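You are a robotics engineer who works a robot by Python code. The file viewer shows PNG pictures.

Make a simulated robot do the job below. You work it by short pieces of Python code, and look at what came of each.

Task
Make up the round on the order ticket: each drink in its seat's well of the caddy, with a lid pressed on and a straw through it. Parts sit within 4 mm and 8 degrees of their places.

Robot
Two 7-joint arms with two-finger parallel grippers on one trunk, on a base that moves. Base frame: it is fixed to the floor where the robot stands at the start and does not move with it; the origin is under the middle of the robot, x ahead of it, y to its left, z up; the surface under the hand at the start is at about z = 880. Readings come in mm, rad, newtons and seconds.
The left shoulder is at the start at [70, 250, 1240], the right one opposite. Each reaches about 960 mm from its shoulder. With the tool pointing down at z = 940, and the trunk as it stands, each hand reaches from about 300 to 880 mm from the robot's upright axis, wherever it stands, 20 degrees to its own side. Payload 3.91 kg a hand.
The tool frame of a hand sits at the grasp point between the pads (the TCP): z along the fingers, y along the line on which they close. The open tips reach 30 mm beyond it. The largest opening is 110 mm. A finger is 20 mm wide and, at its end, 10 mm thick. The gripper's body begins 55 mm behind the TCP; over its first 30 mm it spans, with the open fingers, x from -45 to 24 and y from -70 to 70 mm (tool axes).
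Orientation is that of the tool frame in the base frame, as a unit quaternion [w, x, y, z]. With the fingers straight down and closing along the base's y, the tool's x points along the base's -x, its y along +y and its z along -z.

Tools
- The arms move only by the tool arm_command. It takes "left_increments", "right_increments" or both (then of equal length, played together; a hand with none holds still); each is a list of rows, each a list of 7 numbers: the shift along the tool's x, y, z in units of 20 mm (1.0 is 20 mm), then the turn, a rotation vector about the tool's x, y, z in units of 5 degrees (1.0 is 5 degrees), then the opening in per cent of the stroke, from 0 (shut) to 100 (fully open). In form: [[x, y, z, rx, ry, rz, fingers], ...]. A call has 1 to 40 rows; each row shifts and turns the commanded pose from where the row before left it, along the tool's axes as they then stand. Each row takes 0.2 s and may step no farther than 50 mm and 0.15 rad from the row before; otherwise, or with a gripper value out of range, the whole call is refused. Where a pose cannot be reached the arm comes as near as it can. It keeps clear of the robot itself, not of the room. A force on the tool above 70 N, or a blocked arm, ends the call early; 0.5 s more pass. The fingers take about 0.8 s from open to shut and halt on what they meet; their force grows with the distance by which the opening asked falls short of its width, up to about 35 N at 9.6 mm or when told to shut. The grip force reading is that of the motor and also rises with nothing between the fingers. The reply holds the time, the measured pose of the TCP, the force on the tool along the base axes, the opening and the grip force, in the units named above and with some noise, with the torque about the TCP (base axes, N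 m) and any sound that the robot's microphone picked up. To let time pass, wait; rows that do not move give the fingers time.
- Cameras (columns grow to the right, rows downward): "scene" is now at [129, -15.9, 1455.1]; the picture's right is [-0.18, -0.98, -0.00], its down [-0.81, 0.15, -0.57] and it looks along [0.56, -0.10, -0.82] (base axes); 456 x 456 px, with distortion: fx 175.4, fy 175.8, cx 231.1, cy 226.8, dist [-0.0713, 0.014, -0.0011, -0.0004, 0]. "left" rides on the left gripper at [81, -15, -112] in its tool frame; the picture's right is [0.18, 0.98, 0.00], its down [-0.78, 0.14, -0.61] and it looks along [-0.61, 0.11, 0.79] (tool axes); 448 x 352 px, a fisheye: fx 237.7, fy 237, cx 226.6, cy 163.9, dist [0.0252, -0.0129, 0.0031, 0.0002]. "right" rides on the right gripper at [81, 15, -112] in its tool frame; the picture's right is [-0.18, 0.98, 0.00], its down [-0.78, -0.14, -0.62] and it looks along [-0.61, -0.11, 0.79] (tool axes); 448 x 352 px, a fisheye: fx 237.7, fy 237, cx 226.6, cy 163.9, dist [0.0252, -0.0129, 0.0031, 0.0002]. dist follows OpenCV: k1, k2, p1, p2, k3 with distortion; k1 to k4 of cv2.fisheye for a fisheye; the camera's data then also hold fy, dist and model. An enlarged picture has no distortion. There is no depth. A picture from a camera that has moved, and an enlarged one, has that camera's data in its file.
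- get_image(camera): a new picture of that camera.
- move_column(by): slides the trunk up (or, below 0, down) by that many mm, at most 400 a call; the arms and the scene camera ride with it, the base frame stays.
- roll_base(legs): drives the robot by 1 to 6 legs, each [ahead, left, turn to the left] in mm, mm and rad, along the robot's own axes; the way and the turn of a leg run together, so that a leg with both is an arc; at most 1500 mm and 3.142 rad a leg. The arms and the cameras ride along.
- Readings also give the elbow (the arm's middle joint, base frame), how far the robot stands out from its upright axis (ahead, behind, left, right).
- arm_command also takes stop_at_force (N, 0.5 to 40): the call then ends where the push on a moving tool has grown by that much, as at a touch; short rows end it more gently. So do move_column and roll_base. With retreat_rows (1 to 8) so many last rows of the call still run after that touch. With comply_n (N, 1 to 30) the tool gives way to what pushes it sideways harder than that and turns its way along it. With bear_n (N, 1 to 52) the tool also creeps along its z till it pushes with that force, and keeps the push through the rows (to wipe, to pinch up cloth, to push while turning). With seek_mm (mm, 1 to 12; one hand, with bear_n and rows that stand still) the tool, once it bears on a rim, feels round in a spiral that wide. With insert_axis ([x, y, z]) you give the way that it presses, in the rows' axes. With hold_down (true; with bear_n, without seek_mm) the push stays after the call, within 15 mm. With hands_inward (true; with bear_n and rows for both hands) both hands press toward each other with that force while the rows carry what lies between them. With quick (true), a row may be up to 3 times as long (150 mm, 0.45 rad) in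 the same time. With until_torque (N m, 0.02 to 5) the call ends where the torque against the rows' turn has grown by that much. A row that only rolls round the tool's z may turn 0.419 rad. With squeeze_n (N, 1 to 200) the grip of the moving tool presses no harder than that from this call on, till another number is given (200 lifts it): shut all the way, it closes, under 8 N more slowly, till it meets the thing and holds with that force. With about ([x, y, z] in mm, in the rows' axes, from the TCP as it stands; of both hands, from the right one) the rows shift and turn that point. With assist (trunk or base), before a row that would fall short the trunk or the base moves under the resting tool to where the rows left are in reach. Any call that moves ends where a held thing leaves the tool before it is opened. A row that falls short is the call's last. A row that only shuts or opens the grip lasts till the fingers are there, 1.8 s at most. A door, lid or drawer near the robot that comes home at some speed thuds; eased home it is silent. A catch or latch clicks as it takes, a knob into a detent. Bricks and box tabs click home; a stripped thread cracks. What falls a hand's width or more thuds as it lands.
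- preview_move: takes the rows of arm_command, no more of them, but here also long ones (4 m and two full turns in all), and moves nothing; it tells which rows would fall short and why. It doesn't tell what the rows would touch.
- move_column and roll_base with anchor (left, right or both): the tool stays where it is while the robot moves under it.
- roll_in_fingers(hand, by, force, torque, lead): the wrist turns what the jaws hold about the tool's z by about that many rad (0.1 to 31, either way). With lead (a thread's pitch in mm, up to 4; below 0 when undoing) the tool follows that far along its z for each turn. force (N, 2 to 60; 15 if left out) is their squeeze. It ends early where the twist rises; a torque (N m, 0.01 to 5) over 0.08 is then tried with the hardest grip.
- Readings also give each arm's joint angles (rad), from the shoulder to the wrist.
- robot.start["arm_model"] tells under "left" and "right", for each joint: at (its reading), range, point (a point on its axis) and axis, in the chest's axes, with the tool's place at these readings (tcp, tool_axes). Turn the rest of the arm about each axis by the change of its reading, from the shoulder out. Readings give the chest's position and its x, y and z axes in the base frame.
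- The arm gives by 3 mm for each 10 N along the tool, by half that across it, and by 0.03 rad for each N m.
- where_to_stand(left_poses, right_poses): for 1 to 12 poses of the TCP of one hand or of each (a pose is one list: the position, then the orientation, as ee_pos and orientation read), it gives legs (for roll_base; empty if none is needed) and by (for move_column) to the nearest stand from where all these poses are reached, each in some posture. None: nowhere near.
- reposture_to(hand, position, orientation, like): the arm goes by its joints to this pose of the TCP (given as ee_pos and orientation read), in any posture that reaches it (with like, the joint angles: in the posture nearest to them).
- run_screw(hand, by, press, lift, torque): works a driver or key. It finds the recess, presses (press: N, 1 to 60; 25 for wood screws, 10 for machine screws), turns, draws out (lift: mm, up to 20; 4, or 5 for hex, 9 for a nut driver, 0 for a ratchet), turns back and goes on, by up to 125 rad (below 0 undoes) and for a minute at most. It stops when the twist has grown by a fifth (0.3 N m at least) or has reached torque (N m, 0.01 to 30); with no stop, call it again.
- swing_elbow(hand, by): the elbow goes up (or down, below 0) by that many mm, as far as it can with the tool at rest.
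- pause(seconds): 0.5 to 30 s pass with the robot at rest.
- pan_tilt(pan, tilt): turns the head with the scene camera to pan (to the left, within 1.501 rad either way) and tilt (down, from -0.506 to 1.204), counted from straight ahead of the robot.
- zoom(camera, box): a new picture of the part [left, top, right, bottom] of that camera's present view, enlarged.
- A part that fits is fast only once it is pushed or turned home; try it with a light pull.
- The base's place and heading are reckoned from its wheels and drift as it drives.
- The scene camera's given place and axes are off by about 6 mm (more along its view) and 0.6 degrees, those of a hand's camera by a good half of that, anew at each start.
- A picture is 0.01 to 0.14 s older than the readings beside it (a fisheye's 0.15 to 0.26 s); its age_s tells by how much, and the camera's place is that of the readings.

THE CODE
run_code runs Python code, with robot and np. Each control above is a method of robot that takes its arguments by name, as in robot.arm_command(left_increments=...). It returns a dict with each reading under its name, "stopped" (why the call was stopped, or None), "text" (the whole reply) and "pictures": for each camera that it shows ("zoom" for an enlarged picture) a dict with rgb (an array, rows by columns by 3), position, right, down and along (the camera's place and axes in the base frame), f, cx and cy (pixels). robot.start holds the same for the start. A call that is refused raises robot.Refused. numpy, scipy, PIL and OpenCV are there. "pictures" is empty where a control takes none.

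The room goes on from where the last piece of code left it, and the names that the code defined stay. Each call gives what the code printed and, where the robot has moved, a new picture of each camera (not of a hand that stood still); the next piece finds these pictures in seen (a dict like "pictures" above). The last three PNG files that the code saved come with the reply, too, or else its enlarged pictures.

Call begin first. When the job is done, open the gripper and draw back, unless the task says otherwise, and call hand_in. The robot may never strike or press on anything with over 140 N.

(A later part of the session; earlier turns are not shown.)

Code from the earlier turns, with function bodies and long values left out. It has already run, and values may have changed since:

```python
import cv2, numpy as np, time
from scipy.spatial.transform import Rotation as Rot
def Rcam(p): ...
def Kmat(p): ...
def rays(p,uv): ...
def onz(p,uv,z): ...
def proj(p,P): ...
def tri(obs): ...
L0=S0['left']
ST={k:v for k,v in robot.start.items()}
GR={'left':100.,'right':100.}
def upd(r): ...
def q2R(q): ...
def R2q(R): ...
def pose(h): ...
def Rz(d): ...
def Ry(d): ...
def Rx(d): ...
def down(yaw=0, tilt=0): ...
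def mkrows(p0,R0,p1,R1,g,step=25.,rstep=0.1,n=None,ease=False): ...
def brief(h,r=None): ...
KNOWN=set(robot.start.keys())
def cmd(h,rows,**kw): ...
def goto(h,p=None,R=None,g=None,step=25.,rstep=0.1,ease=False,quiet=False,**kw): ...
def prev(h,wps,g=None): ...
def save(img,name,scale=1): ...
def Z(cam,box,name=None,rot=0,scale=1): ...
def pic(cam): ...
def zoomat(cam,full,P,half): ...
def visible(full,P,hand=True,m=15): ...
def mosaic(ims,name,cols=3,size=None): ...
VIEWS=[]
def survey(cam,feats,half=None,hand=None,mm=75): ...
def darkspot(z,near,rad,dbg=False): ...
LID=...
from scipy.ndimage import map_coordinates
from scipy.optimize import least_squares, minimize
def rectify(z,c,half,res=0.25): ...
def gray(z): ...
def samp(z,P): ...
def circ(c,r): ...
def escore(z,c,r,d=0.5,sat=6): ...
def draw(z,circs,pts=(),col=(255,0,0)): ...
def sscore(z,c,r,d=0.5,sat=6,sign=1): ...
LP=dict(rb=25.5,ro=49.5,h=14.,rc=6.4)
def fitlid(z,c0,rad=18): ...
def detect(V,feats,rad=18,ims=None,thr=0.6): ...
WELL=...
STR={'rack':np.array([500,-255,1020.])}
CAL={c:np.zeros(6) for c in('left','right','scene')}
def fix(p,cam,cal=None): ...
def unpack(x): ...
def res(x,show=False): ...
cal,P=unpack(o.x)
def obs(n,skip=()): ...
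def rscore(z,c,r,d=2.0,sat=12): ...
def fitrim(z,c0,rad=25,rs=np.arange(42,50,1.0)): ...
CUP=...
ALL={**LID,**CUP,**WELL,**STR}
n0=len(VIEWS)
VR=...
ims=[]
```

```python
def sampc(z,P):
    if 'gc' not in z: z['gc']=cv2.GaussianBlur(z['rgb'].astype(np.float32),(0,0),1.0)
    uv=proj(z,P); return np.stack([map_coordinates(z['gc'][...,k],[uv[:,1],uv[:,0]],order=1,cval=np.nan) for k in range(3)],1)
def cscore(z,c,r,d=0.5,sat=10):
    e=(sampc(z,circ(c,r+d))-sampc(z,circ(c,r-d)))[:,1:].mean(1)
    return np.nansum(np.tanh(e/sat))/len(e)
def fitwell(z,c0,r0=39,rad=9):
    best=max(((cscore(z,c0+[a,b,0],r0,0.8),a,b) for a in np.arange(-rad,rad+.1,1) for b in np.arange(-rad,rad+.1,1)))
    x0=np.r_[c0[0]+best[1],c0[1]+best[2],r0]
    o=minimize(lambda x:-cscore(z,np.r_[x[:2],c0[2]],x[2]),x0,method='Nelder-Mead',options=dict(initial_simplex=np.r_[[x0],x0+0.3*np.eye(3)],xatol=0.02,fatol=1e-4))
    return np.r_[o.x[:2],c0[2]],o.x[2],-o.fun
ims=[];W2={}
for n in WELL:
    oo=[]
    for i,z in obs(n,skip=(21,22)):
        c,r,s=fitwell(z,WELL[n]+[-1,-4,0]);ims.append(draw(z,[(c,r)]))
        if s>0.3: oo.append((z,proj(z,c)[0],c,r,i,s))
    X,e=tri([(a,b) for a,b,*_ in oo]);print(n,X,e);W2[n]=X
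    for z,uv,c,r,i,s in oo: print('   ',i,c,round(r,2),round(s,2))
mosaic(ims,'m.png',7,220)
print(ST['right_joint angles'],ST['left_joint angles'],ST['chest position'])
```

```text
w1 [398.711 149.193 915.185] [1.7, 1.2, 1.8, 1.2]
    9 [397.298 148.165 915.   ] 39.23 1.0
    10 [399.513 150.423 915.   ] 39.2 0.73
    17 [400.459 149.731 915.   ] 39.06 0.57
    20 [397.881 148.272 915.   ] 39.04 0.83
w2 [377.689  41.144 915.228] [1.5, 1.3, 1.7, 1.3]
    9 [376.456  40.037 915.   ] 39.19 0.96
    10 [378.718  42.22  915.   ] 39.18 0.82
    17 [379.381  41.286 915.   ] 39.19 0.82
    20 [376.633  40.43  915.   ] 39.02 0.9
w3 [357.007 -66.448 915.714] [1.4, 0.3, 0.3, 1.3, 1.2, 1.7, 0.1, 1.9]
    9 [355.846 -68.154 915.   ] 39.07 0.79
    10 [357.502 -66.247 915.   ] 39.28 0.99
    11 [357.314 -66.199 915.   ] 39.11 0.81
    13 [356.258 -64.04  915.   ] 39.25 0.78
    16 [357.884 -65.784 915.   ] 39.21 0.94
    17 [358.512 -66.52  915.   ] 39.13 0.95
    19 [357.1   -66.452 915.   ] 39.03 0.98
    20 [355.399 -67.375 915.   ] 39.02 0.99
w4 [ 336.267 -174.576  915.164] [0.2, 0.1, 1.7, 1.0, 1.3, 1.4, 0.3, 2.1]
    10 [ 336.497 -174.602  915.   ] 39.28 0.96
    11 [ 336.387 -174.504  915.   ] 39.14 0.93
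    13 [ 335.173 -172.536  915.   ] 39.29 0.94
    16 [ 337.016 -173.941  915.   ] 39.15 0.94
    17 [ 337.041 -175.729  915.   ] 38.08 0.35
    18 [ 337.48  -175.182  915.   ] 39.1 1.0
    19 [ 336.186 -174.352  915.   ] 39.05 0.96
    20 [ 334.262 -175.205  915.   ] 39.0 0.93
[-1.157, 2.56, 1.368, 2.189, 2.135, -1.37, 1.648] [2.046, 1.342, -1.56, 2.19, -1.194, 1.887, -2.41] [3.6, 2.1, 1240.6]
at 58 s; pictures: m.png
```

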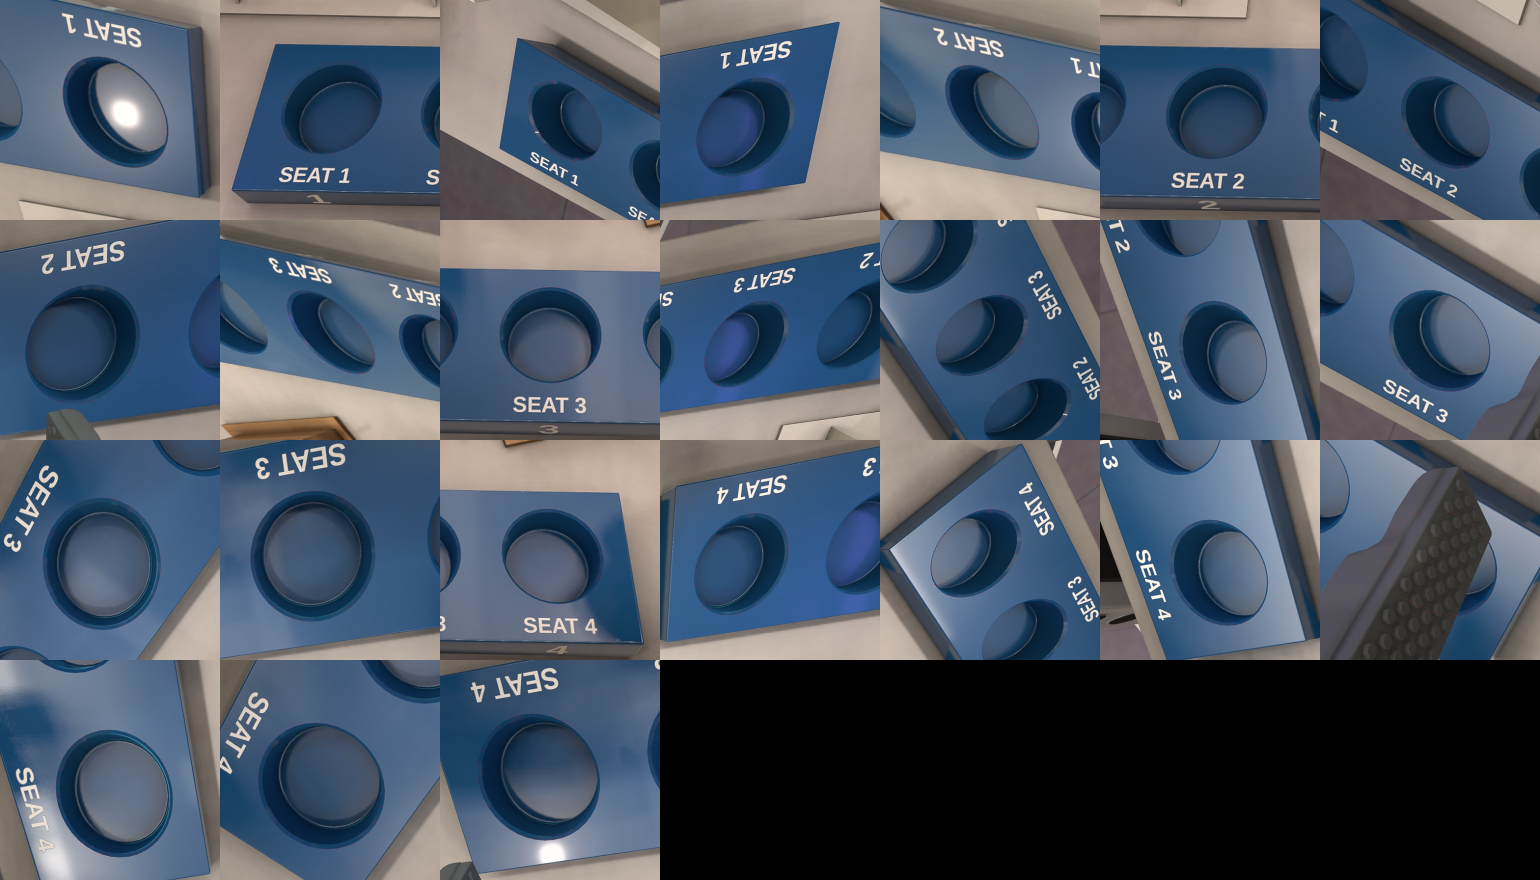

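```python
WELL={'w1':np.array([398.6,149.2,915.2]),'w2':np.array([377.8,41.2,915.2]),'w3':np.array([357.,-66.7,915.2]),'w4':np.array([336.2,-174.6,915.2])}
AM=robot.start['arm_model']
def fk(h,q,dz=0):
    m=AM[h];R=np.eye(3);t=np.zeros(3);pts=[];axs=[]
    for i in range(7):
        a=np.array(m['axis'][i]);a=a/np.linalg.norm(a);p=np.array(m['point'][i])
        pts.append(R@p+t);axs.append(R@a)
        Ri=Rot.from_rotvec(a*(q[i]-m['at'][i])).as_matrix()
        t=t+R@(p-Ri@p);R=R@Ri
    C=np.array(ST['chest axes']).T;c=np.array(ST['chest position'])+[0,0,dz]
    return C@(R@np.array(m['tcp'])+t)+c, C@R@np.array(m['tool_axes']).T, np.array(pts)@C.T+c, np.array(axs)@C.T
for h in('left','right'):
    p,R,pts,ax=fk(h,ST[h+'_joint angles']);print(p,ST[h+'_ee_pos'],np.degrees(Rot.from_matrix(R.T@pose(h)[1]).as_rotvec()),pts[3],ST[h+'_elbow'])
def ik(h,p,R,q0,dz=0,it=60):
    rg=np.array(AM[h]['range']);q=np.array(q0,float);mid=rg.mean(1);hw=(rg[:,1]-rg[:,0])/2
    for k in range(it):
        pp,RR,pts,ax=fk(h,q,dz)
        e=np.r_[(np.array(p)-pp)/300,Rot.from_matrix(R@RR.T).as_rotvec()]
        J=np.r_[np.cross(ax,pp-pts).T/300,ax.T]
        Jp=J.T@np.linalg.inv(J@J.T+1e-3*np.eye(6))
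        u=(q-mid)/hw
        dq=Jp@e+(np.eye(7)-Jp@J)@(-0.3*u**5*(k<it-8))
        q=np.clip(q+dq*min(1,0.4/np.abs(dq).max()),rg[:,0],rg[:,1])
    return q,np.linalg.norm(e),np.minimum(q-rg[:,0],rg[:,1]-q).min(),pts[3]
seedR=[1.74,0.5,1.3,1.8,1.3,1.8,0]
for dz in(0,120):
  for seed in([1.5,0.6,1.3,1.8,1.3,1.6,0],[1.5,0.6,1.3,1.8,-1.7,-1.6,0],[1.5,0.6,1.3,1.8,2.0,-1.5,0]):
    print('dz',dz,seed)
    for n,P,yaw in[('here',[400,-250,1200],-10),('green',[438,-430,965],79),('brown',[645,-393,965],79),('blue',[724,-33,965],79),('w1',[399,149,970],79),('w2',[378,41,970],79),('w4',[336,-175,970],79),('w1up',[399,149,1080],79)]:
        q,e,m,el=ik('right',P,down(yaw),seed,dz);print('  ',n,q,round(e,3),round(m,2),el.round())
```

```text
[ 396.685  375.051 1222.408] [400.6, 371.8, 1221.2] [0.08  0.281 0.024] [ 167.498  639.552 1289.843] [170.8, 633.9, 1292.5]
[ 366.915  -76.022 1136.029] [371.9, -78.7, 1134.1] [-0.254  0.    -0.109] [ 387.065 -448.761 1377.273] [387.6, -450.3, 1374.4]
dz 0 [1.5, 0.6, 1.3, 1.8, 1.3, 1.6, 0]
   here [ 1.203 -0.401  0.499  2.302  1.097  2.007  1.712] 0.798 0.0 [ 423.  -98. 1124.]
   green [ 1.968 -0.319  2.26   2.093  1.478  0.917  0.154] 0.0 0.08 [ 429. -135. 1379.]
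   brown [ 1.721 -0.385  2.033  1.463  1.377  1.19   0.755] 0.0 0.02 [ 444. -112. 1289.]
   blue [ 0.94  -0.401  0.247  1.025  2.63   1.919  1.823] 0.233 0.0 [ 380.  -95. 1039.]
   w1 [ 0.178 -0.401 -0.634  1.808  2.593  2.007  2.15 ] 0.535 0.0 [148. -80. 886.]
   w2 [ 0.029 -0.401 -0.515  2.094  2.322  2.007  1.736] 0.57 0.0 [ 97. -81. 877.]
   w4 [ 2.407 -0.401  2.566  2.513  1.873  0.638  0.227] 0.811 0.0 [ 332.  -99. 1506.]
   w1up [ 0.334 -0.401 -0.526  1.871  1.964  2.007  1.545] 1.212 0.0 [205. -81. 903.]
dz 0 [1.5, 0.6, 1.3, 1.8, -1.7, -1.6, 0]
   here [ 1.203 -0.401  0.5    2.302 -2.044 -2.007 -1.429] 0.798 0.0 [ 423.  -98. 1124.]
   green [ 1.862 -0.391  2.141  2.093 -1.592 -1.049  3.002] 0.284 0.0 [ 433. -109. 1340.]
   brown [ 1.56  -0.401  1.782  1.465 -1.582 -1.358  3.002] 0.842 0.0 [ 445. -107. 1233.]
   blue [ 1.32  -0.401  1.361  1.679 -1.475 -1.651  3.002] 1.69 0.0 [ 435. -108. 1153.]
   w1 [ 0.62  -0.401 -0.027  1.471 -1.893 -2.007  3.002] 2.207 0.0 [294. -89. 949.]
   w2 [ 0.488 -0.401 -0.038  1.78  -1.84  -2.007  3.002] 1.891 0.0 [260. -90. 926.]
   w4 [ 0.359 -0.401  0.144  2.37  -1.631 -2.007  3.002] 1.213 0.0 [218. -93. 902.]
   w1up [ 2.755 -0.401 -2.441  1.796 -2.862 -0.697 -0.689] 0.298 0.0 [ 221.  -77. 1572.]
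dz 0 [1.5, 0.6, 1.3, 1.8, 2.0, -1.5, 0]
   here [-0.491  2.22   0.794  2.27   2.131 -1.354  1.215] 0.0 0.24 [ 201. -555. 1459.]
   green [ 0.662  1.395 -0.83   2.093  1.373 -1.501 -0.73 ] 0.0 0.42 [ 132. -637. 1185.]
   brown [ 1.321  0.941 -1.42   1.463  1.433 -1.502 -0.863] 0.0 0.51 [ 314. -558. 1183.]
   blue [ 1.404  0.171 -1.498  1.01   1.41  -1.519 -0.541] 0.0 0.49 [ 462. -294. 1177.]
   w1 [ 1.51  -0.037 -1.728  1.765  1.48  -1.428  0.435] 0.0 0.36 [ 468. -211. 1214.]
   w2 [ 1.533  0.22  -1.768  2.068  1.439 -1.406  0.484] 0.0 0.44 [ 464. -314. 1223.]
   w4 [ 1.384  0.89  -1.688  2.485  1.29  -1.503  0.232] 0.0 0.03 [ 332. -544. 1191.]
   w1up [ 1.763 -0.031 -1.659  1.785  1.739 -1.437  0.418] 0.0 0.37 [ 462. -213. 1316.]
dz 120 [1.5, 0.6, 1.3, 1.8, 1.3, 1.6, 0]
   here [ 0.822 -0.401  0.435  2.403  1.493  2.007  1.931] 0.84 0.0 [ 354.  -98. 1122.]
   green [ 1.652 -0.316  2.266  1.967  1.781  0.929  0.07 ] 0.0 0.09 [ 454. -136. 1380.]
   brown [ 1.457 -0.363  1.954  1.34   1.583  1.137  0.762] 0.0 0.04 [ 447. -121. 1311.]
   blue [ 0.859 -0.401  0.349  0.865  2.571  1.658  1.829] 0.225 0.0 [ 363.  -97. 1133.]
   w1 [ 2.343 -0.401  2.566  2.513  2.862  0.571  0.339] 2.564 0.0 [ 351.  -99. 1606.]
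   w2 [ 2.236 -0.401  2.566  2.513  2.72   0.562  0.214] 2.048 0.0 [ 375.  -99. 1576.]
   w4 [ 1.986 -0.401  2.566  2.506  2.444  0.65  -0.119] 0.946 0.0 [ 417.  -99. 1496.]
   w1up [ 0.171 -0.401 -0.64   1.797  2.624  2.007  2.181] 0.492 0.0 [ 145.  -79. 1005.]
dz 120 [1.5, 0.6, 1.3, 1.8, -1.7, -1.6, 0]
   here [ 0.823 -0.401  0.435  2.403 -1.648 -2.007 -1.21 ] 0.84 0.0 [ 354.  -98. 1122.]
   green [ 1.826 -0.138  2.49   1.966 -1.478 -0.667  3.002] 0.155 0.0 [ 459. -200. 1445.]
   brown [ 1.46  -0.362  1.959  1.341 -1.561 -1.133  3.002] 0.901 0.0 [ 447. -121. 1312.]
   blue [ 1.5   -0.401  2.025  1.244 -1.694 -1.095  3.002] 1.498 0.0 [ 443. -106. 1327.]
   w1 [ 2.967 -0.401  2.566  2.513 -0.232 -0.277  3.002] 2.891 0.0 [ 151.  -98. 1725.]
   w2 [ 2.957 -0.401  2.566  2.513 -0.487 -0.334  2.996] 2.491 0.0 [ 152.  -98. 1725.]
   w4 [ 2.043 -0.401  2.566  2.513 -0.663 -0.599  2.946] 1.001 0.0 [ 406.  -99. 1522.]
   w1up [ 0.588 -0.401 -0.014  1.499 -1.851 -2.007  3.002] 2.2 0.0 [ 286.  -90. 1063.]
dz 120 [1.5, 0.6, 1.3, 1.8, 2.0, -1.5, 0]
   here [ 1.69   1.109 -1.609  2.36   1.658 -1.579  1.425] 0.0 0.15 [ 264. -595. 1385.]
   green [ 0.338  1.244 -0.714  1.967  1.144 -1.376 -0.773] 0.0 0.55 [ 130. -621. 1235.]
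   brown [ 0.972  0.84  -1.15   1.34   1.206 -1.438 -0.939] 0.0 0.57 [ 306. -532. 1211.]
   blue [ 1.117  0.078 -1.205  0.848  1.025 -1.497 -0.673] 0.0 0.48 [ 433. -259. 1193.]
   w1 [ 1.16  -0.022 -1.706  1.651  1.15  -1.485  0.339] 0.0 0.38 [ 435. -218. 1200.]
   w2 [ 1.158  0.245 -1.734  1.947  1.099 -1.484  0.377] 0.0 0.52 [ 428. -324. 1201.]
   w4 [ 0.84   0.872 -1.479  2.331  0.909 -1.545  0.066] 0.0 0.18 [ 274. -540. 1182.]
   w1up [ 1.485 -0.037 -1.732  1.759  1.455 -1.43   0.433] 0.0 0.36 [ 467. -211. 1324.]
at 58 s; pictures: none, as the robot has not moved
```

```python
r=upd(robot.move_column(by=120));brief('right',r);brief('left');print(ST['chest position'])
tp,tR=[470,-330,1250],down(20)
rr=prev('right',[(tp,tR)])
if 'every row' in rr['text']:
    goto('right',tp,tR,step=35)
q0=np.array(ST['right_joint angles']);print(q0)
q1,e,m,el=ik('right',[500,-330,1230],down(20),[1.3,1.0,-1.4,2.1,1.4,-1.5,0.5]);print(q1,e,m,el)
for s in np.linspace(0,1,9):
    p,R,pts,ax=fk('right',q0+(q1-q0)*s);print(p.round(),R[:,2],pts[3].round())
```

```text
right t 59.6 p [ 372.7  -79.7 1253.7] z-ax [-0.253  0.043 -0.966] y-ax [0.149 0.989 0.005] F [-0.3, 0.1, 0.6] T [-0.01, 0.02, -0.01] open 110.0 gf 0.1 | stopped: None
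left t 59.6 p [ 399.8  371.3 1340.8] z-ax [-0.006 -0.003 -1.   ] y-ax [ 0.177  0.984 -0.005] F [0.9, 0.7, -0.3] T [0.01, 0.02, 0.01] open 110.0 gf 0.1 | stopped: None
[3.2, 1.5, 1358.0]
every row is in reach
right t 62.4 p [ 467.8 -328.3 1250.6] z-ax [-0.001  0.004 -1.   ] y-ax [-0.337  0.941  0.004] F [0.9, -0.1, -0.5] T [0.0, -0.01, 0.0] open 110.0 gf 0.0 | stopped: None
    right joints allow a turn about the tool's z of : [2.443, -3.491]
[-0.81   2.028  0.909  2.129  1.859 -1.443  0.545]
[ 1.76   1.144 -1.633  2.026  1.691 -1.634  0.535] 4.856089122947183e-16 0.37340882973611156 [ 250.488 -602.842 1394.303]
[ 463. -325. 1253.] [ 0.001  0.001 -1.   ] [ 216. -599. 1484.]
[ 451. -397. 1264.] [ 0.03  -0.02  -0.999] [ 153. -619. 1482.]
[ 433. -444. 1258.] [ 0.043  0.02  -0.999] [ 105. -634. 1455.]
[ 423. -462. 1239.] [ 0.048  0.096 -0.994] [  82. -644. 1413.]
[ 427. -453. 1217.] [ 0.042  0.177 -0.983] [  87. -647. 1369.]
[ 443. -423. 1202.] [ 0.023  0.23  -0.973] [ 117. -644. 1337.]
[ 464. -384. 1199.] [-0.003  0.225 -0.974] [ 163. -635. 1328.]
[ 483. -349. 1209.] [-0.016  0.149 -0.989] [ 212. -621. 1347.]
[ 500. -330. 1230.] [-0. -0. -1.] [ 250. -603. 1394.]
at 62 s; pictures: scene, right, left
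```

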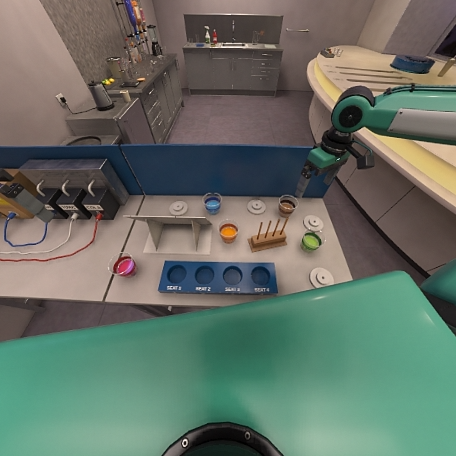

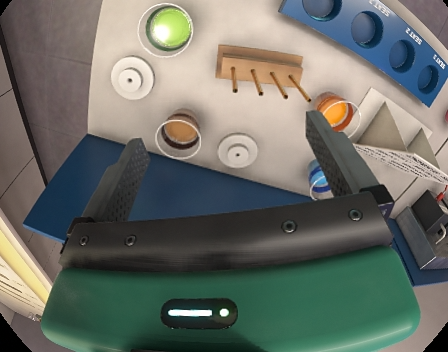

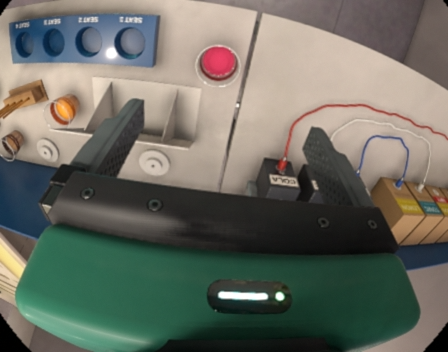

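```python
r=upd(robot.reposture_to(hand='right',position=[500,-330,1230],orientation=R2q(down(20)),like=[float(x) for x in q1]));brief('right',r);print(ST['right_joint angles'])
STR={'rack':np.array([500,-255,1000.])}
ALL={**LID,**CUP,**WELL,**STR}
V=survey('right',ALL,mm=85);detect(V,LID,8);iR=len(VIEWS)-1
V=survey('scene',ALL,mm=85);detect(V,LID,8);iS=len(VIEWS)-1
print(iR,iS)
mosaic([VIEWS[i]['z']['rack']['rgb'] for i in(10,15,16,17,iR,iS)],'m.png',3)
```

```text
right t 68.5 p [ 499.1 -329.9 1229.6] z-ax [-0.     0.002 -1.   ] y-ax [-0.339  0.941  0.002] F [0.9, -0.1, 0.4] T [-0.01, 0.0, -0.02] open 110.0 gf 0.0 | stopped: None
[1.682, 1.145, -1.538, 2.042, 1.672, -1.667, 0.555]
right A [767.207 150.083 905.25 ] 24.51 0.08 False
right B [ 707.954 -258.836  905.25 ] 25.23 1.0 True
right C [ 554.662 -515.687  905.25 ] 25.17 1.0 True
scene A [763.45  148.677 905.25 ] 24.76 0.94 True
scene B [ 700.559 -250.55   905.25 ] 24.65 0.97 True
scene C [ 545.547 -513.273  905.25 ] 24.25 0.2 False
scene D [ 273.813 -426.869  905.25 ] 24.58 0.33 False
23 24
at 68 s; pictures: scene, right, m.png
```

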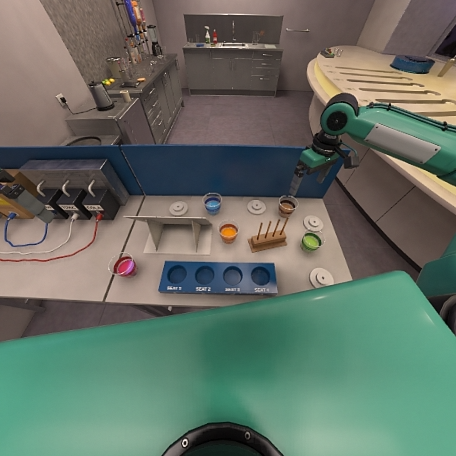

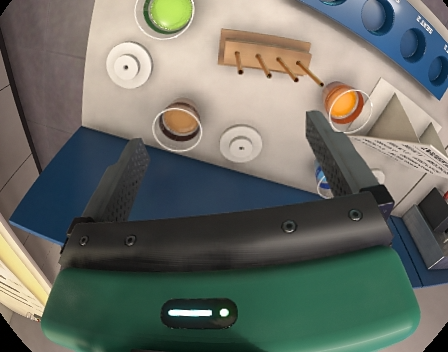

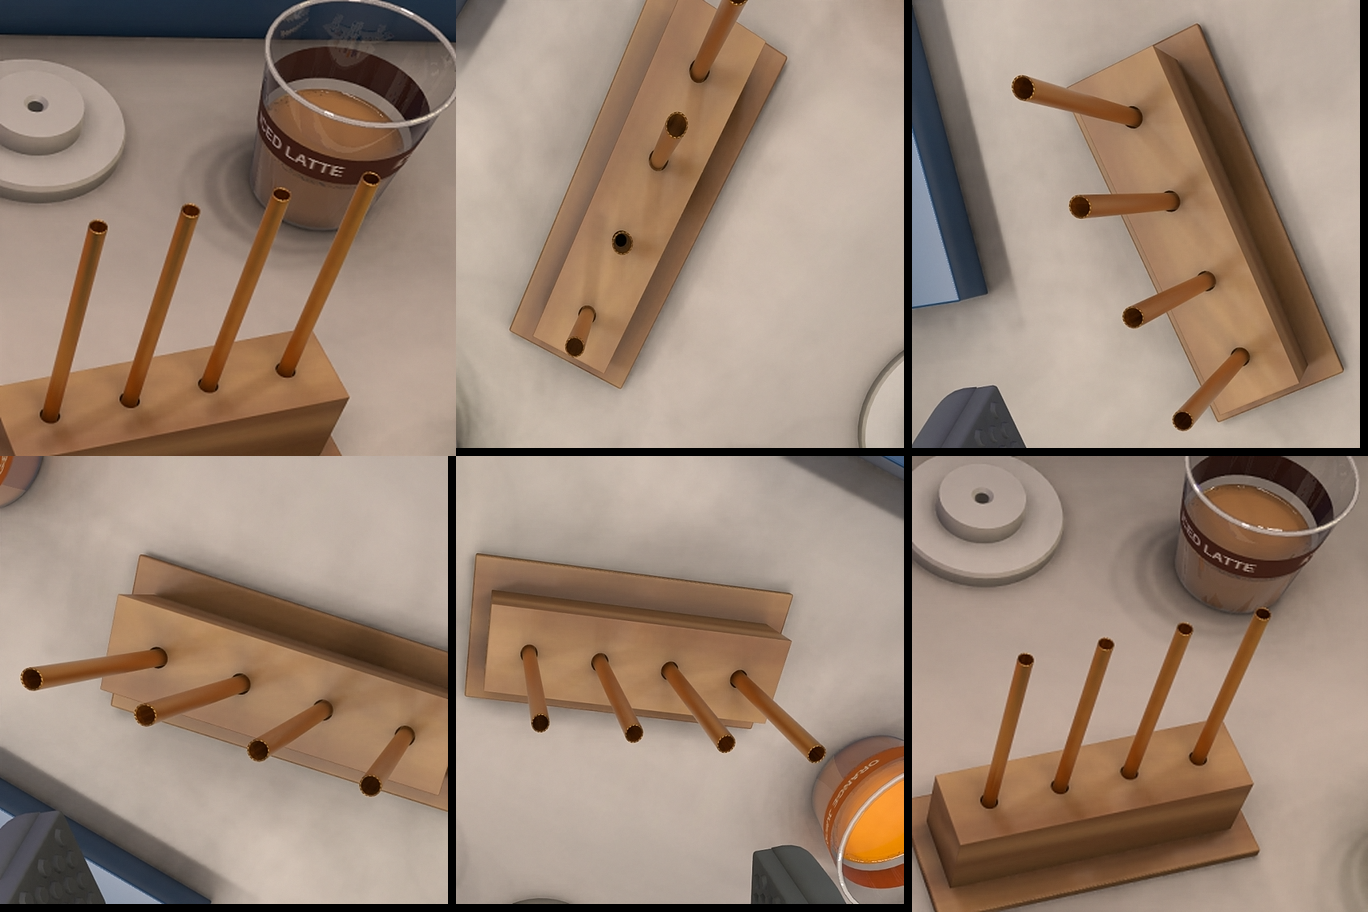

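```python
def zr(i,n): return fix(VIEWS[i]['z'][n],VIEWS[i]['cam'])
def fr(i): return fix(VIEWS[i]['full'],VIEWS[i]['cam'])
tops={10:[(98,227),(190,211),(281,195),(371,179)],16:[(1022-912,87),(1079-912,207),(1132-912,317),(1182-912,421)],17:[(31,679-456),(145,715-456),(258,750-456),(370,786-456)],23:[(816-456,753-456),(726-456,743-456),(634-456,733-456),(540-456,723-456)],15:[None,(676-456,125),(622-456,242),(575-456,346)]}
bots={10:[(50,416),(130,400),(208,385),(286,370)],16:[(1133-912,117),(1170-912,201),(1206-912,280),(1240-912,356)],17:[(158,657-456),(241,683-456),(324,709-456),(404,735-456)],23:[(738-456,679-456),(669-456,670-456),(600-456,662-456),(529-456,653-456)],15:[(699-456,71),(659-456,160),None,(587-456,314)]}
STRAW={};SB={}
for k in range(4):
    X,e=tri([(zr(i,'rack'),t[k]) for i,t in tops.items() if t[k]]);STRAW[k]=X
    Y,e2=tri([(zr(i,'rack'),t[k]) for i,t in bots.items() if t[k]]);SB[k]=Y
    print(k,X,e,Y,e2)
print(tri([(fr(10),(104,191)),(fix(L0,'left'),(426,174))]),tri([(fr(10),(202,193)),(fix(L0,'left'),(296,105))]))
print(onz(fr(10),[(132,239),(208,239),(211,208),(106,191),(131,178),(333,181)],880))
```

```text
0 [ 491.45  -200.516 1047.27 ] [0.4, 0.4, 0.8, 0.9] [ 491.585 -200.765  930.504] [0.4, 0.8, 0.8, 1.6, 1.3]
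1 [ 493.347 -236.811 1047.252] [0.5, 0.5, 0.6, 1.2, 1.3] [ 493.626 -236.824  930.841] [0.5, 0.8, 0.9, 1.7, 1.1]
2 [ 495.465 -272.729 1047.335] [0.4, 0.7, 0.6, 1.2, 1.4] [ 495.796 -272.331  930.727] [0.8, 0.8, 1.3, 1.7]
3 [ 497.586 -308.819 1047.658] [0.2, 0.8, 0.4, 1.1, 1.3] [ 497.515 -308.504  931.197] [0.8, 1.3, 0.7, 1.6, 1.4]
(array([ 574.727,  299.645, 1097.312]), [1.9, 1.9]) (array([ 511.059,    2.771, 1100.71 ]), [0.9, 0.9])
[[ 536.234  304.995  880.   ]
 [ 486.382    8.286  880.   ]
 [ 642.073  -20.916  880.   ]
 [ 841.382  476.411  880.   ]
 [ 917.763  366.076  880.   ]
 [ 722.946 -664.003  880.   ]]
at 68 s; pictures: none, as the robot has not moved
```

```python
def smoothrows(p0,R0,p1,R1,g,step=22.,rstep=0.09):
    p0=np.array(p0,float);p1=np.array(p1,float)
    rv=Rot.from_matrix(R0.T@R1).as_rotvec()
    N=max(np.linalg.norm(p1-p0)/step,np.linalg.norm(rv)/rstep)
    if N<=0.4: w=np.ones(1)
    elif N<=1: w=np.ones(2)
    elif N<=3: w=np.r_[.5,np.ones(int(np.ceil(N))-1+1),.5]
    else: w=np.r_[.25,.5,.75,np.ones(int(np.ceil(N-3))),.75,.5,.25]
    w=w/w.sum();rows=[];R=R0.copy()
    for wi in w:
        rows.append([float(x) for x in [*(R.T@((p1-p0)*wi)/20.),*(np.degrees(rv*wi)/5.),g]])
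        R=R@Rot.from_rotvec(rv*wi).as_matrix()
    return rows
class Halt(Exception): pass
def mv(h,p=None,R=None,g=None,step=22.,rstep=0.09,check=True,quiet=False,**kw):
    p0,R0=pose(h)
    if p is None:p=p0
    if R is None:R=R0
    if g is None:g=GR[h]
    rows=smoothrows(p0,R0,p,R,g,step,rstep)
    if len(rows)>40:
        Rm=R0@Rot.from_rotvec(Rot.from_matrix(R0.T@R).as_rotvec()/2).as_matrix()
        mv(h,(p0+np.array(p))/2,Rm,g,step,rstep,check,True,**kw); return mv(h,p,R,g,step,rstep,check,quiet,**kw)
    if check:
        t=robot.preview_move(**{h+'_increments':rows})['text']
        if 'every row is in reach' not in t: raise Halt(t)
    r=cmd(h,rows,**kw)
    KNOWN.update([f"{h} joints allow a turn about the tool's z of"])
    if not quiet or r['stopped']: brief(h,r)
    if r['stopped'] and 'stop_at_force' not in kw: raise Halt(r['stopped'])
    return r
def err(h,p,R):
    p0,R0=pose(h); return np.array(p)-p0,np.degrees(Rot.from_matrix(R@R0.T).as_rotvec())
def settle(h,p,R,tol=0.5,n=4):
    for k in range(n):
        e,a=err(h,p,R)
        if np.abs(e).max()<tol and np.abs(a).max()<0.3:break
        mv(h,p,R,check=False,quiet=True)
    print('settled',k,*err(h,p,R))
def look(h,P,mm=70):
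    full=pic(h); d=np.linalg.norm(np.array(P)-full['position'])
    z=zoomat(h,full,P,int(np.clip(full['f']*mm/d,20,170)))
    return fix(z,h)
def totool(h,P):
    p,R=pose(h); return R.T@(np.array(P)-p)
RY=down(79)
mv('right',[438,-430,1130],RY,step=30,rstep=0.12)
mv('right',[438,-430,1030],RY)
settle('right',[438,-430,1030],RY)
z=look('right',CUP['green']);c,r_,s=fitrim(z,CUP['green'],8);print(c,r_,s,totool('right',c))
save(draw(z,[(c,r_)]),'a.png',2);print(ST['right_joint angles'],ST['right_elbow'])
```

```text
right t 71.3 p [ 439.8 -429.7 1129.5] z-ax [ 0.004 -0.002 -1.   ] y-ax [-0.982  0.189 -0.004] F [-0.3, -1.0, 0.2] T [0.0, -0.04, -0.01] open 110.0 gf 0.0 | stopped: None
right t 73.4 p [ 438. -430. 1032.] z-ax [-0.003  0.    -1.   ] y-ax [-0.982  0.19   0.003] F [-1.5, -0.4, 0.7] T [0.02, -0.02, -0.01] open 110.0 gf 0.1 | stopped: None
settled 3 [-0.1  0.1  0.4] [ 0.057 -0.25   0.445]
[ 437.089 -431.902  967.6  ] 44.40858484518991 0.9999669 [ 1.853  0.381 62.006]
[1.335, 1.396, -1.719, 2.058, 1.347, -1.258, -0.672] [154.4, -642.2, 1340.6]
at 76 s; pictures: scene, right, a.png
```

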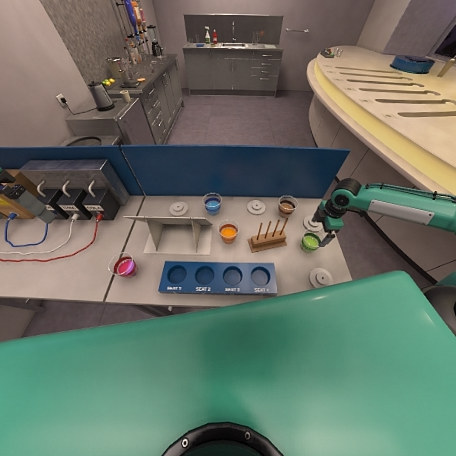

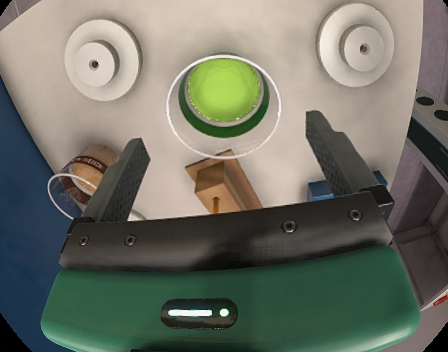

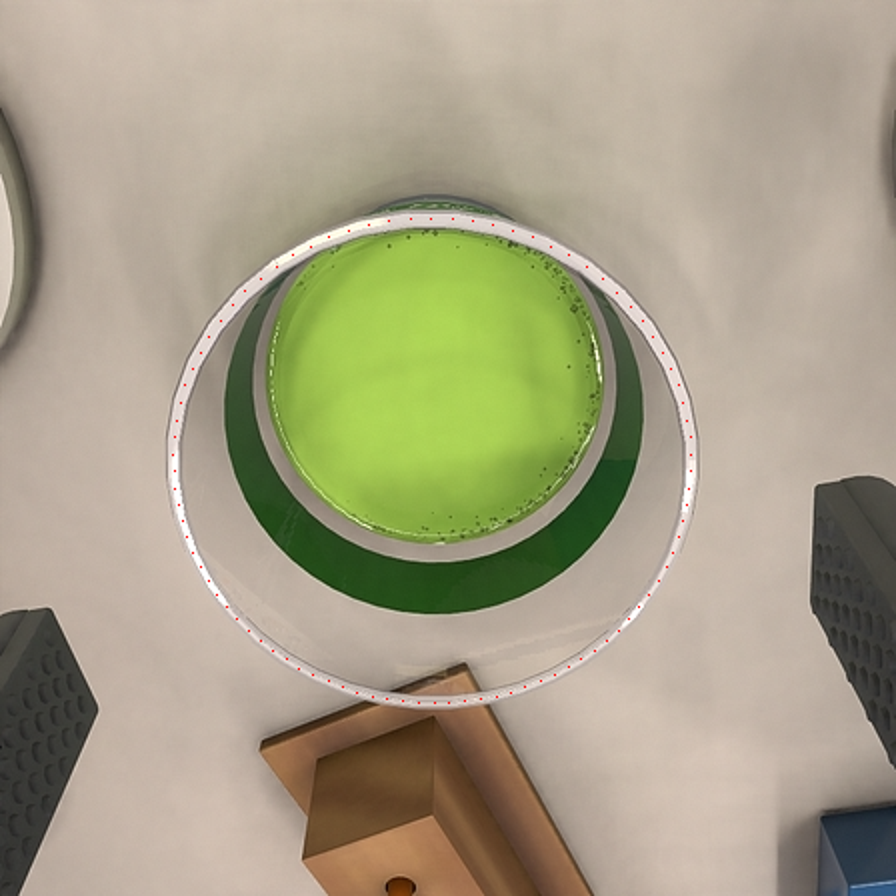

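```python
def tool2w(h,v):
    p,R=pose(h); return p+np.array(v,float)@R.T
FZ={}
ims=[]
for h in('right','left'):
    for sgn in(-1,1):
        z=look(h,tool2w(h,[0,55*sgn,25]),mm=22);FZ[h,sgn]=(z,pose(h))
        im=cv2.resize(z['rgb'],None,fx=1.5,fy=1.5,interpolation=cv2.INTER_CUBIC)
        for v in([10,55*sgn,30],[-10,55*sgn,30],[10,55*sgn,0],[-10,55*sgn,0]):
            u=(proj(z,tool2w(h,v))[0]+.5)*1.5-.5;cv2.drawMarker(im,tuple(int(round(x)) for x in u),(255,0,0),cv2.MARKER_CROSS,12,1);print(h,v,u)
        ims.append(im)
mosaic(ims,'m.png',2)
```

```text
right [10, -55, 30] [252.425 223.9  ]
right [-10, -55, 30] [364.235 458.738]
right [10, -55, 0] [ 99.841 497.023]
right [-10, -55, 0] [242.24  747.222]
right [10, 55, 30] [274.325 220.712]
right [-10, 55, 30] [267.484 472.545]
right [10, 55, 0] [417.235 447.266]
right [-10, 55, 0] [396.346 723.042]
left [10, -55, 30] [357.083 101.178]
left [-10, -55, 30] [370.249 362.686]
left [10, -55, 0] [207.483 317.098]
left [-10, -55, 0] [236.709 604.69 ]
left [10, 55, 30] [397.853  99.514]
left [-10, 55, 30] [288.034 343.481]
left [10, 55, 0] [548.267 360.848]
left [-10, 55, 0] [408.121 622.06 ]
at 76 s; pictures: m.png
```

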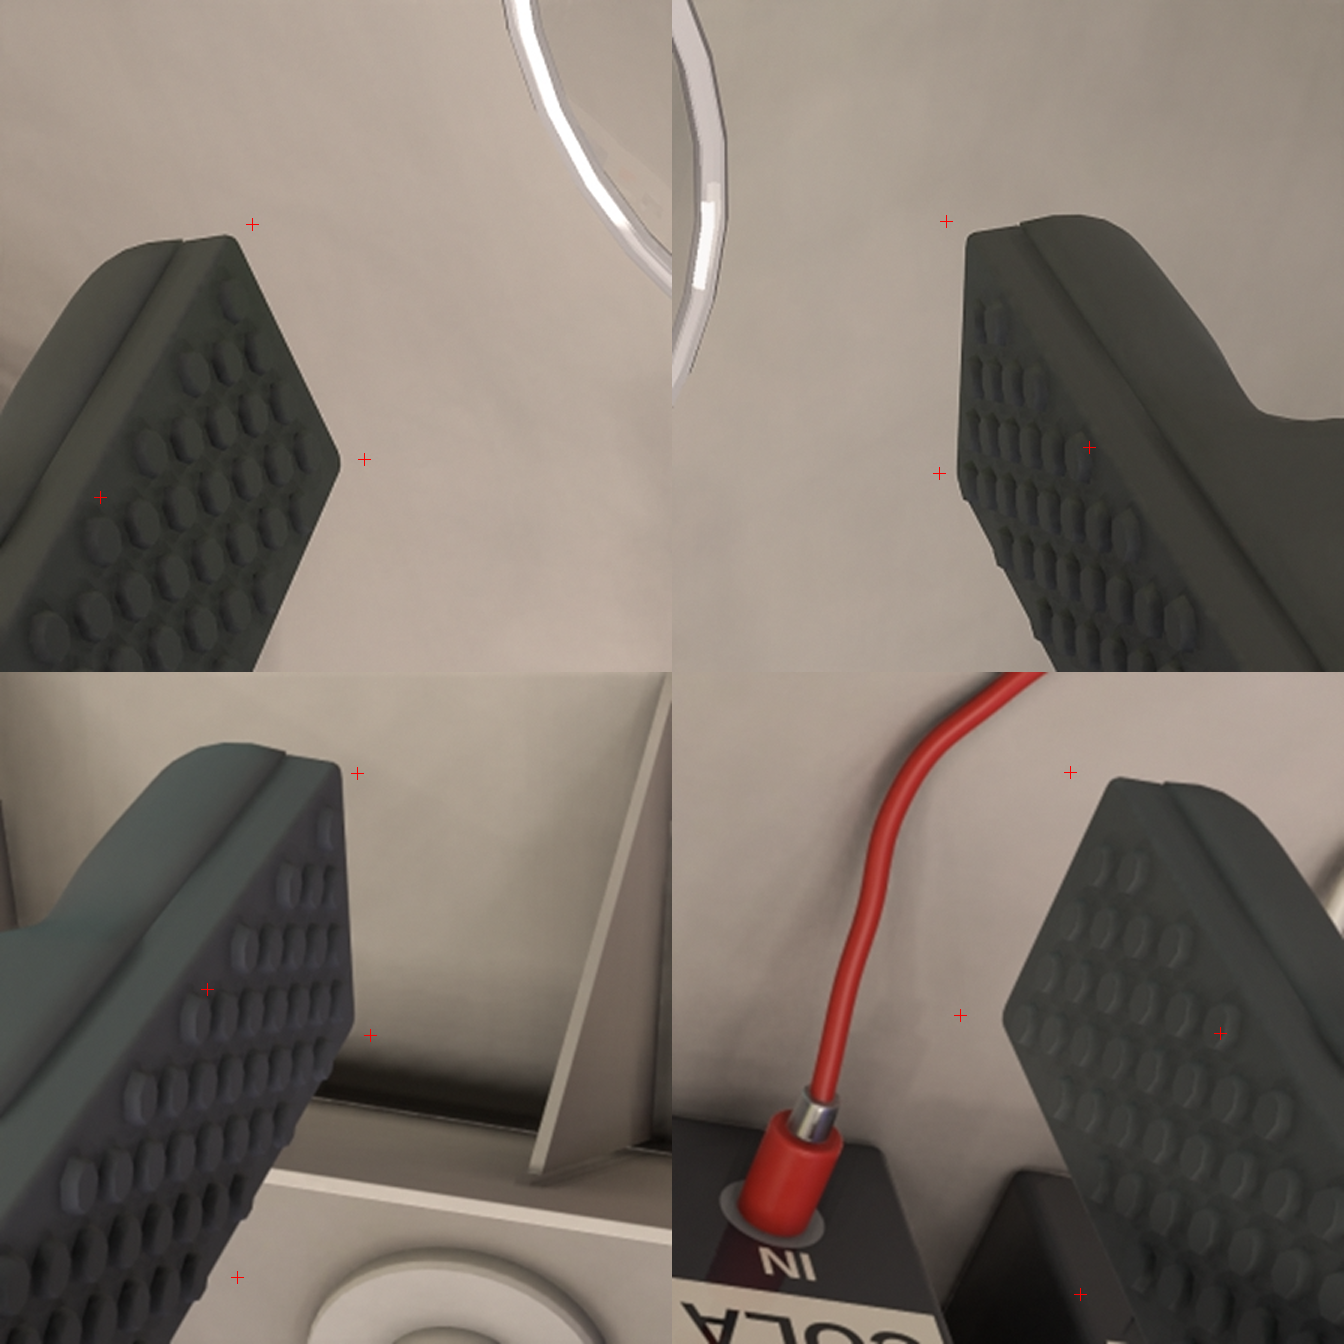

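```python
TIPS=[]
for (h,sgn),pts in {('right',-1):[(233,233),(343,464)],('right',1):[(295,232),(285,478)],('left',-1):[(341,90),(355,353)],('left',1):[(443,103),(328,348)]}.items():
    for sx,uv in zip((1,-1),pts): TIPS.append((h,sgn,sx,(np.array(uv)+.5)/1.5-.5))
def grip(h,g,n=3,**kw):
    r=cmd(h,[[0,0,0,0,0,0,float(g)]]*n,**kw);brief(h,r);return r
def fmean(h,t=0.8):
    r=upd(robot.pause(seconds=t));return np.array(r[h+'_wrist_force']),np.array(r[h+'_torque'])
pg=np.array([437.3,-431.3,965])
mv('right',pg,RY,stop_at_force=6)
settle('right',pg,RY,0.7,3)
z=look('right',CUP['green']);c,r_,s=fitrim(z,CUP['green'],8);print(c,r_,s,totool('right',c))
print(fmean('right'))
save(draw(z,[(c,r_)]),'a.png',2)
```

```text
right t 78.7 p [ 438.  -429.4  965.2] z-ax [-0.001  0.004 -1.   ] y-ax [-0.983  0.186  0.002] F [0.4, 0.2, -0.3] T [0.02, 0.02, -0.02] open 110.0 gf 0.1 | stopped: None
settled 2 [ 0.3 -0.2  0. ] [-0.13   0.338  0.196]
[ 436.998 -431.151  967.6  ] 44.19962211919583 0.76853144 [ 0.041 -0.022 -2.6  ]
(array([ 0.1,  0.1, -0.5]), array([ 0.  ,  0.03, -0.02]))
at 82 s; pictures: scene, right, a.png
```

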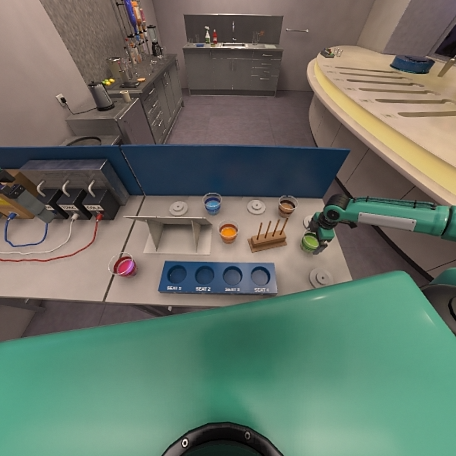

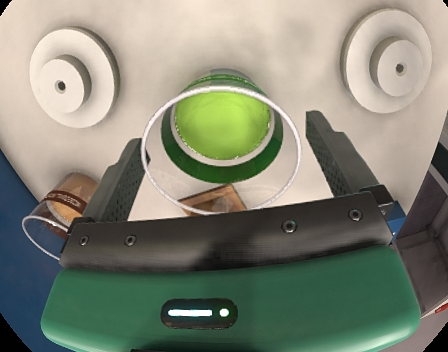

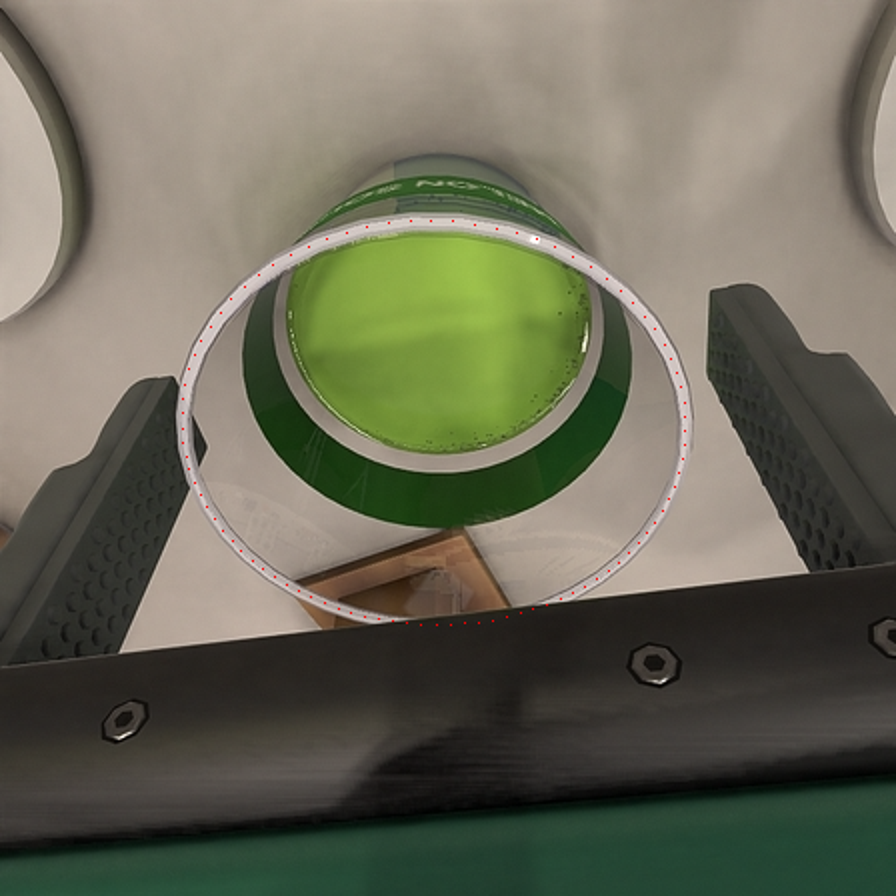

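```python
grip('right',0,n=2,squeeze_n=10)
print(fmean('right'),ST['right_opening'],ST['right_grip_force'])
mv('right',pg+[0,0,20],RY,step=6)
print(fmean('right',1.5),ST['right_opening'],ST['right_grip_force'])
P=tool2w('right',[0,0,-2.6])
z=look('right',P);c,r_,s=fitrim(z,P,8);print(c,r_,s,totool('right',c))
zs=look('scene',P-[0,0,30],90)
mosaic([draw(z,[(c,r_)]),zs['rgb']],'a.png',2,640)
```

```text
right t 83.9 p [ 438.1 -431.4  965. ] z-ax [ 0.005  0.004 -1.   ] y-ax [-0.981  0.194 -0.004] F [0.1, 1.4, 0.7] T [0.01, -0.05, -0.02] open 85.4 gf 9.4 | stopped: None
    left_mean force : [0.25, 0.12, -0.16]
    right_mean force : [0.08, 0.0, 0.58]
(array([-0.6,  0.2,  0.3]), array([-0.02,  0.01,  0.01])) 85.2 8.0
right t 86.7 p [ 435.4 -430.9  985.5] z-ax [-0.002 -0.001 -1.   ] y-ax [-0.982  0.189  0.001] F [-0.3, -0.5, -0.5] T [-0.01, -0.03, 0.02] open 84.8 gf 8.4 | stopped: None
(array([ 0.2,  0.4, -2. ]), array([ 0.01, -0.02,  0.  ])) 84.5 8.3
[ 433.49  -438.455  987.9  ] 41.93322778941302 -0.12825832 [ 7.784  0.453 -2.587]
at 88 s; pictures: scene, right, a.png
```

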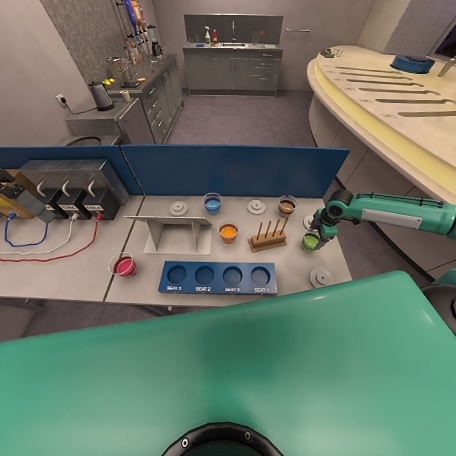

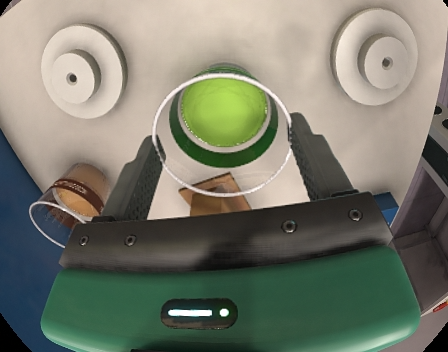

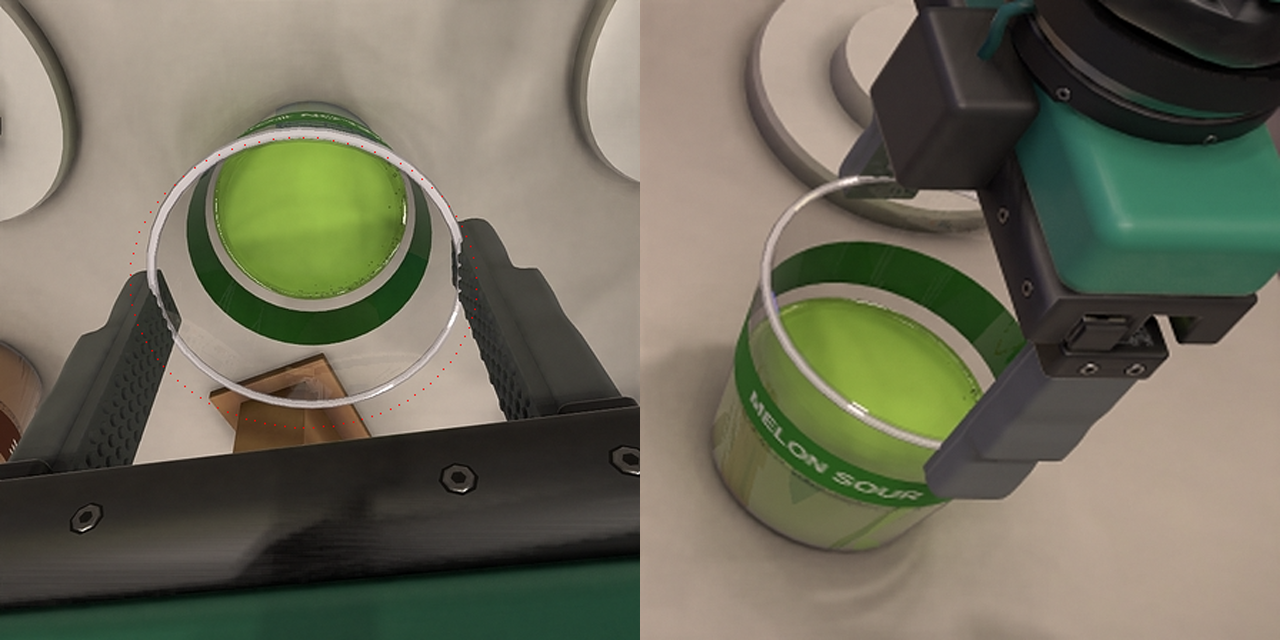

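```python
RR=44.35
def rim3d(z,P,zs=None,rad=12):
    best=None
    for dz in (zs if zs is not None else [0]):
        c,r_,s=fitrim(z,np.array(P)+[0,0,dz],rad,rs=np.arange(41,48,0.7))
        if best is None or s>best[2]: best=(c,r_,s)
    c,r_,s=best;o=z['position']
    return o+(c-o)*RR/r_,s
c,s=rim3d(z,P,[-8,-16,-22]);print(c,s,totool('right',c))
c2,r2,s2=fitrim(zs,c,10);print(c2,r2,s2)
print(tri([(z,proj(z,c)[0]),(zs,proj(zs,c2)[0])]))
for k in range(3): print(fmean('right',2),ST['right_opening'],ST['right_grip_force'])
z=look('right',P);c,s=rim3d(z,c,[0,-3]);print(c,s,totool('right',c))
save(draw(z,[(c,RR)]),'a.png',2)
```

```text
[ 435.739 -430.401  967.145] 0.8095456 [-0.582 -0.262 18.154]
[ 437.317 -430.566  967.145] 43.21982008723813 0.32387227
(array([ 436.379, -430.316,  967.459]), [0.7, 0.7])
(array([-0.7, -0.3, -0.6]), array([0.02, 0.01, 0.04])) 84.5 7.9
(array([-1. , -0.2, -1.9]), array([ 0.02,  0.01, -0.03])) 84.5 7.7
(array([-0.7, -0.3, -1.2]), array([ 0.  , -0.03, -0.01])) 84.5 7.8
[ 435.587 -430.555  967.467] 0.76842195 [-0.401 -0.142 17.833]
at 94 s; pictures: scene, a.png
```

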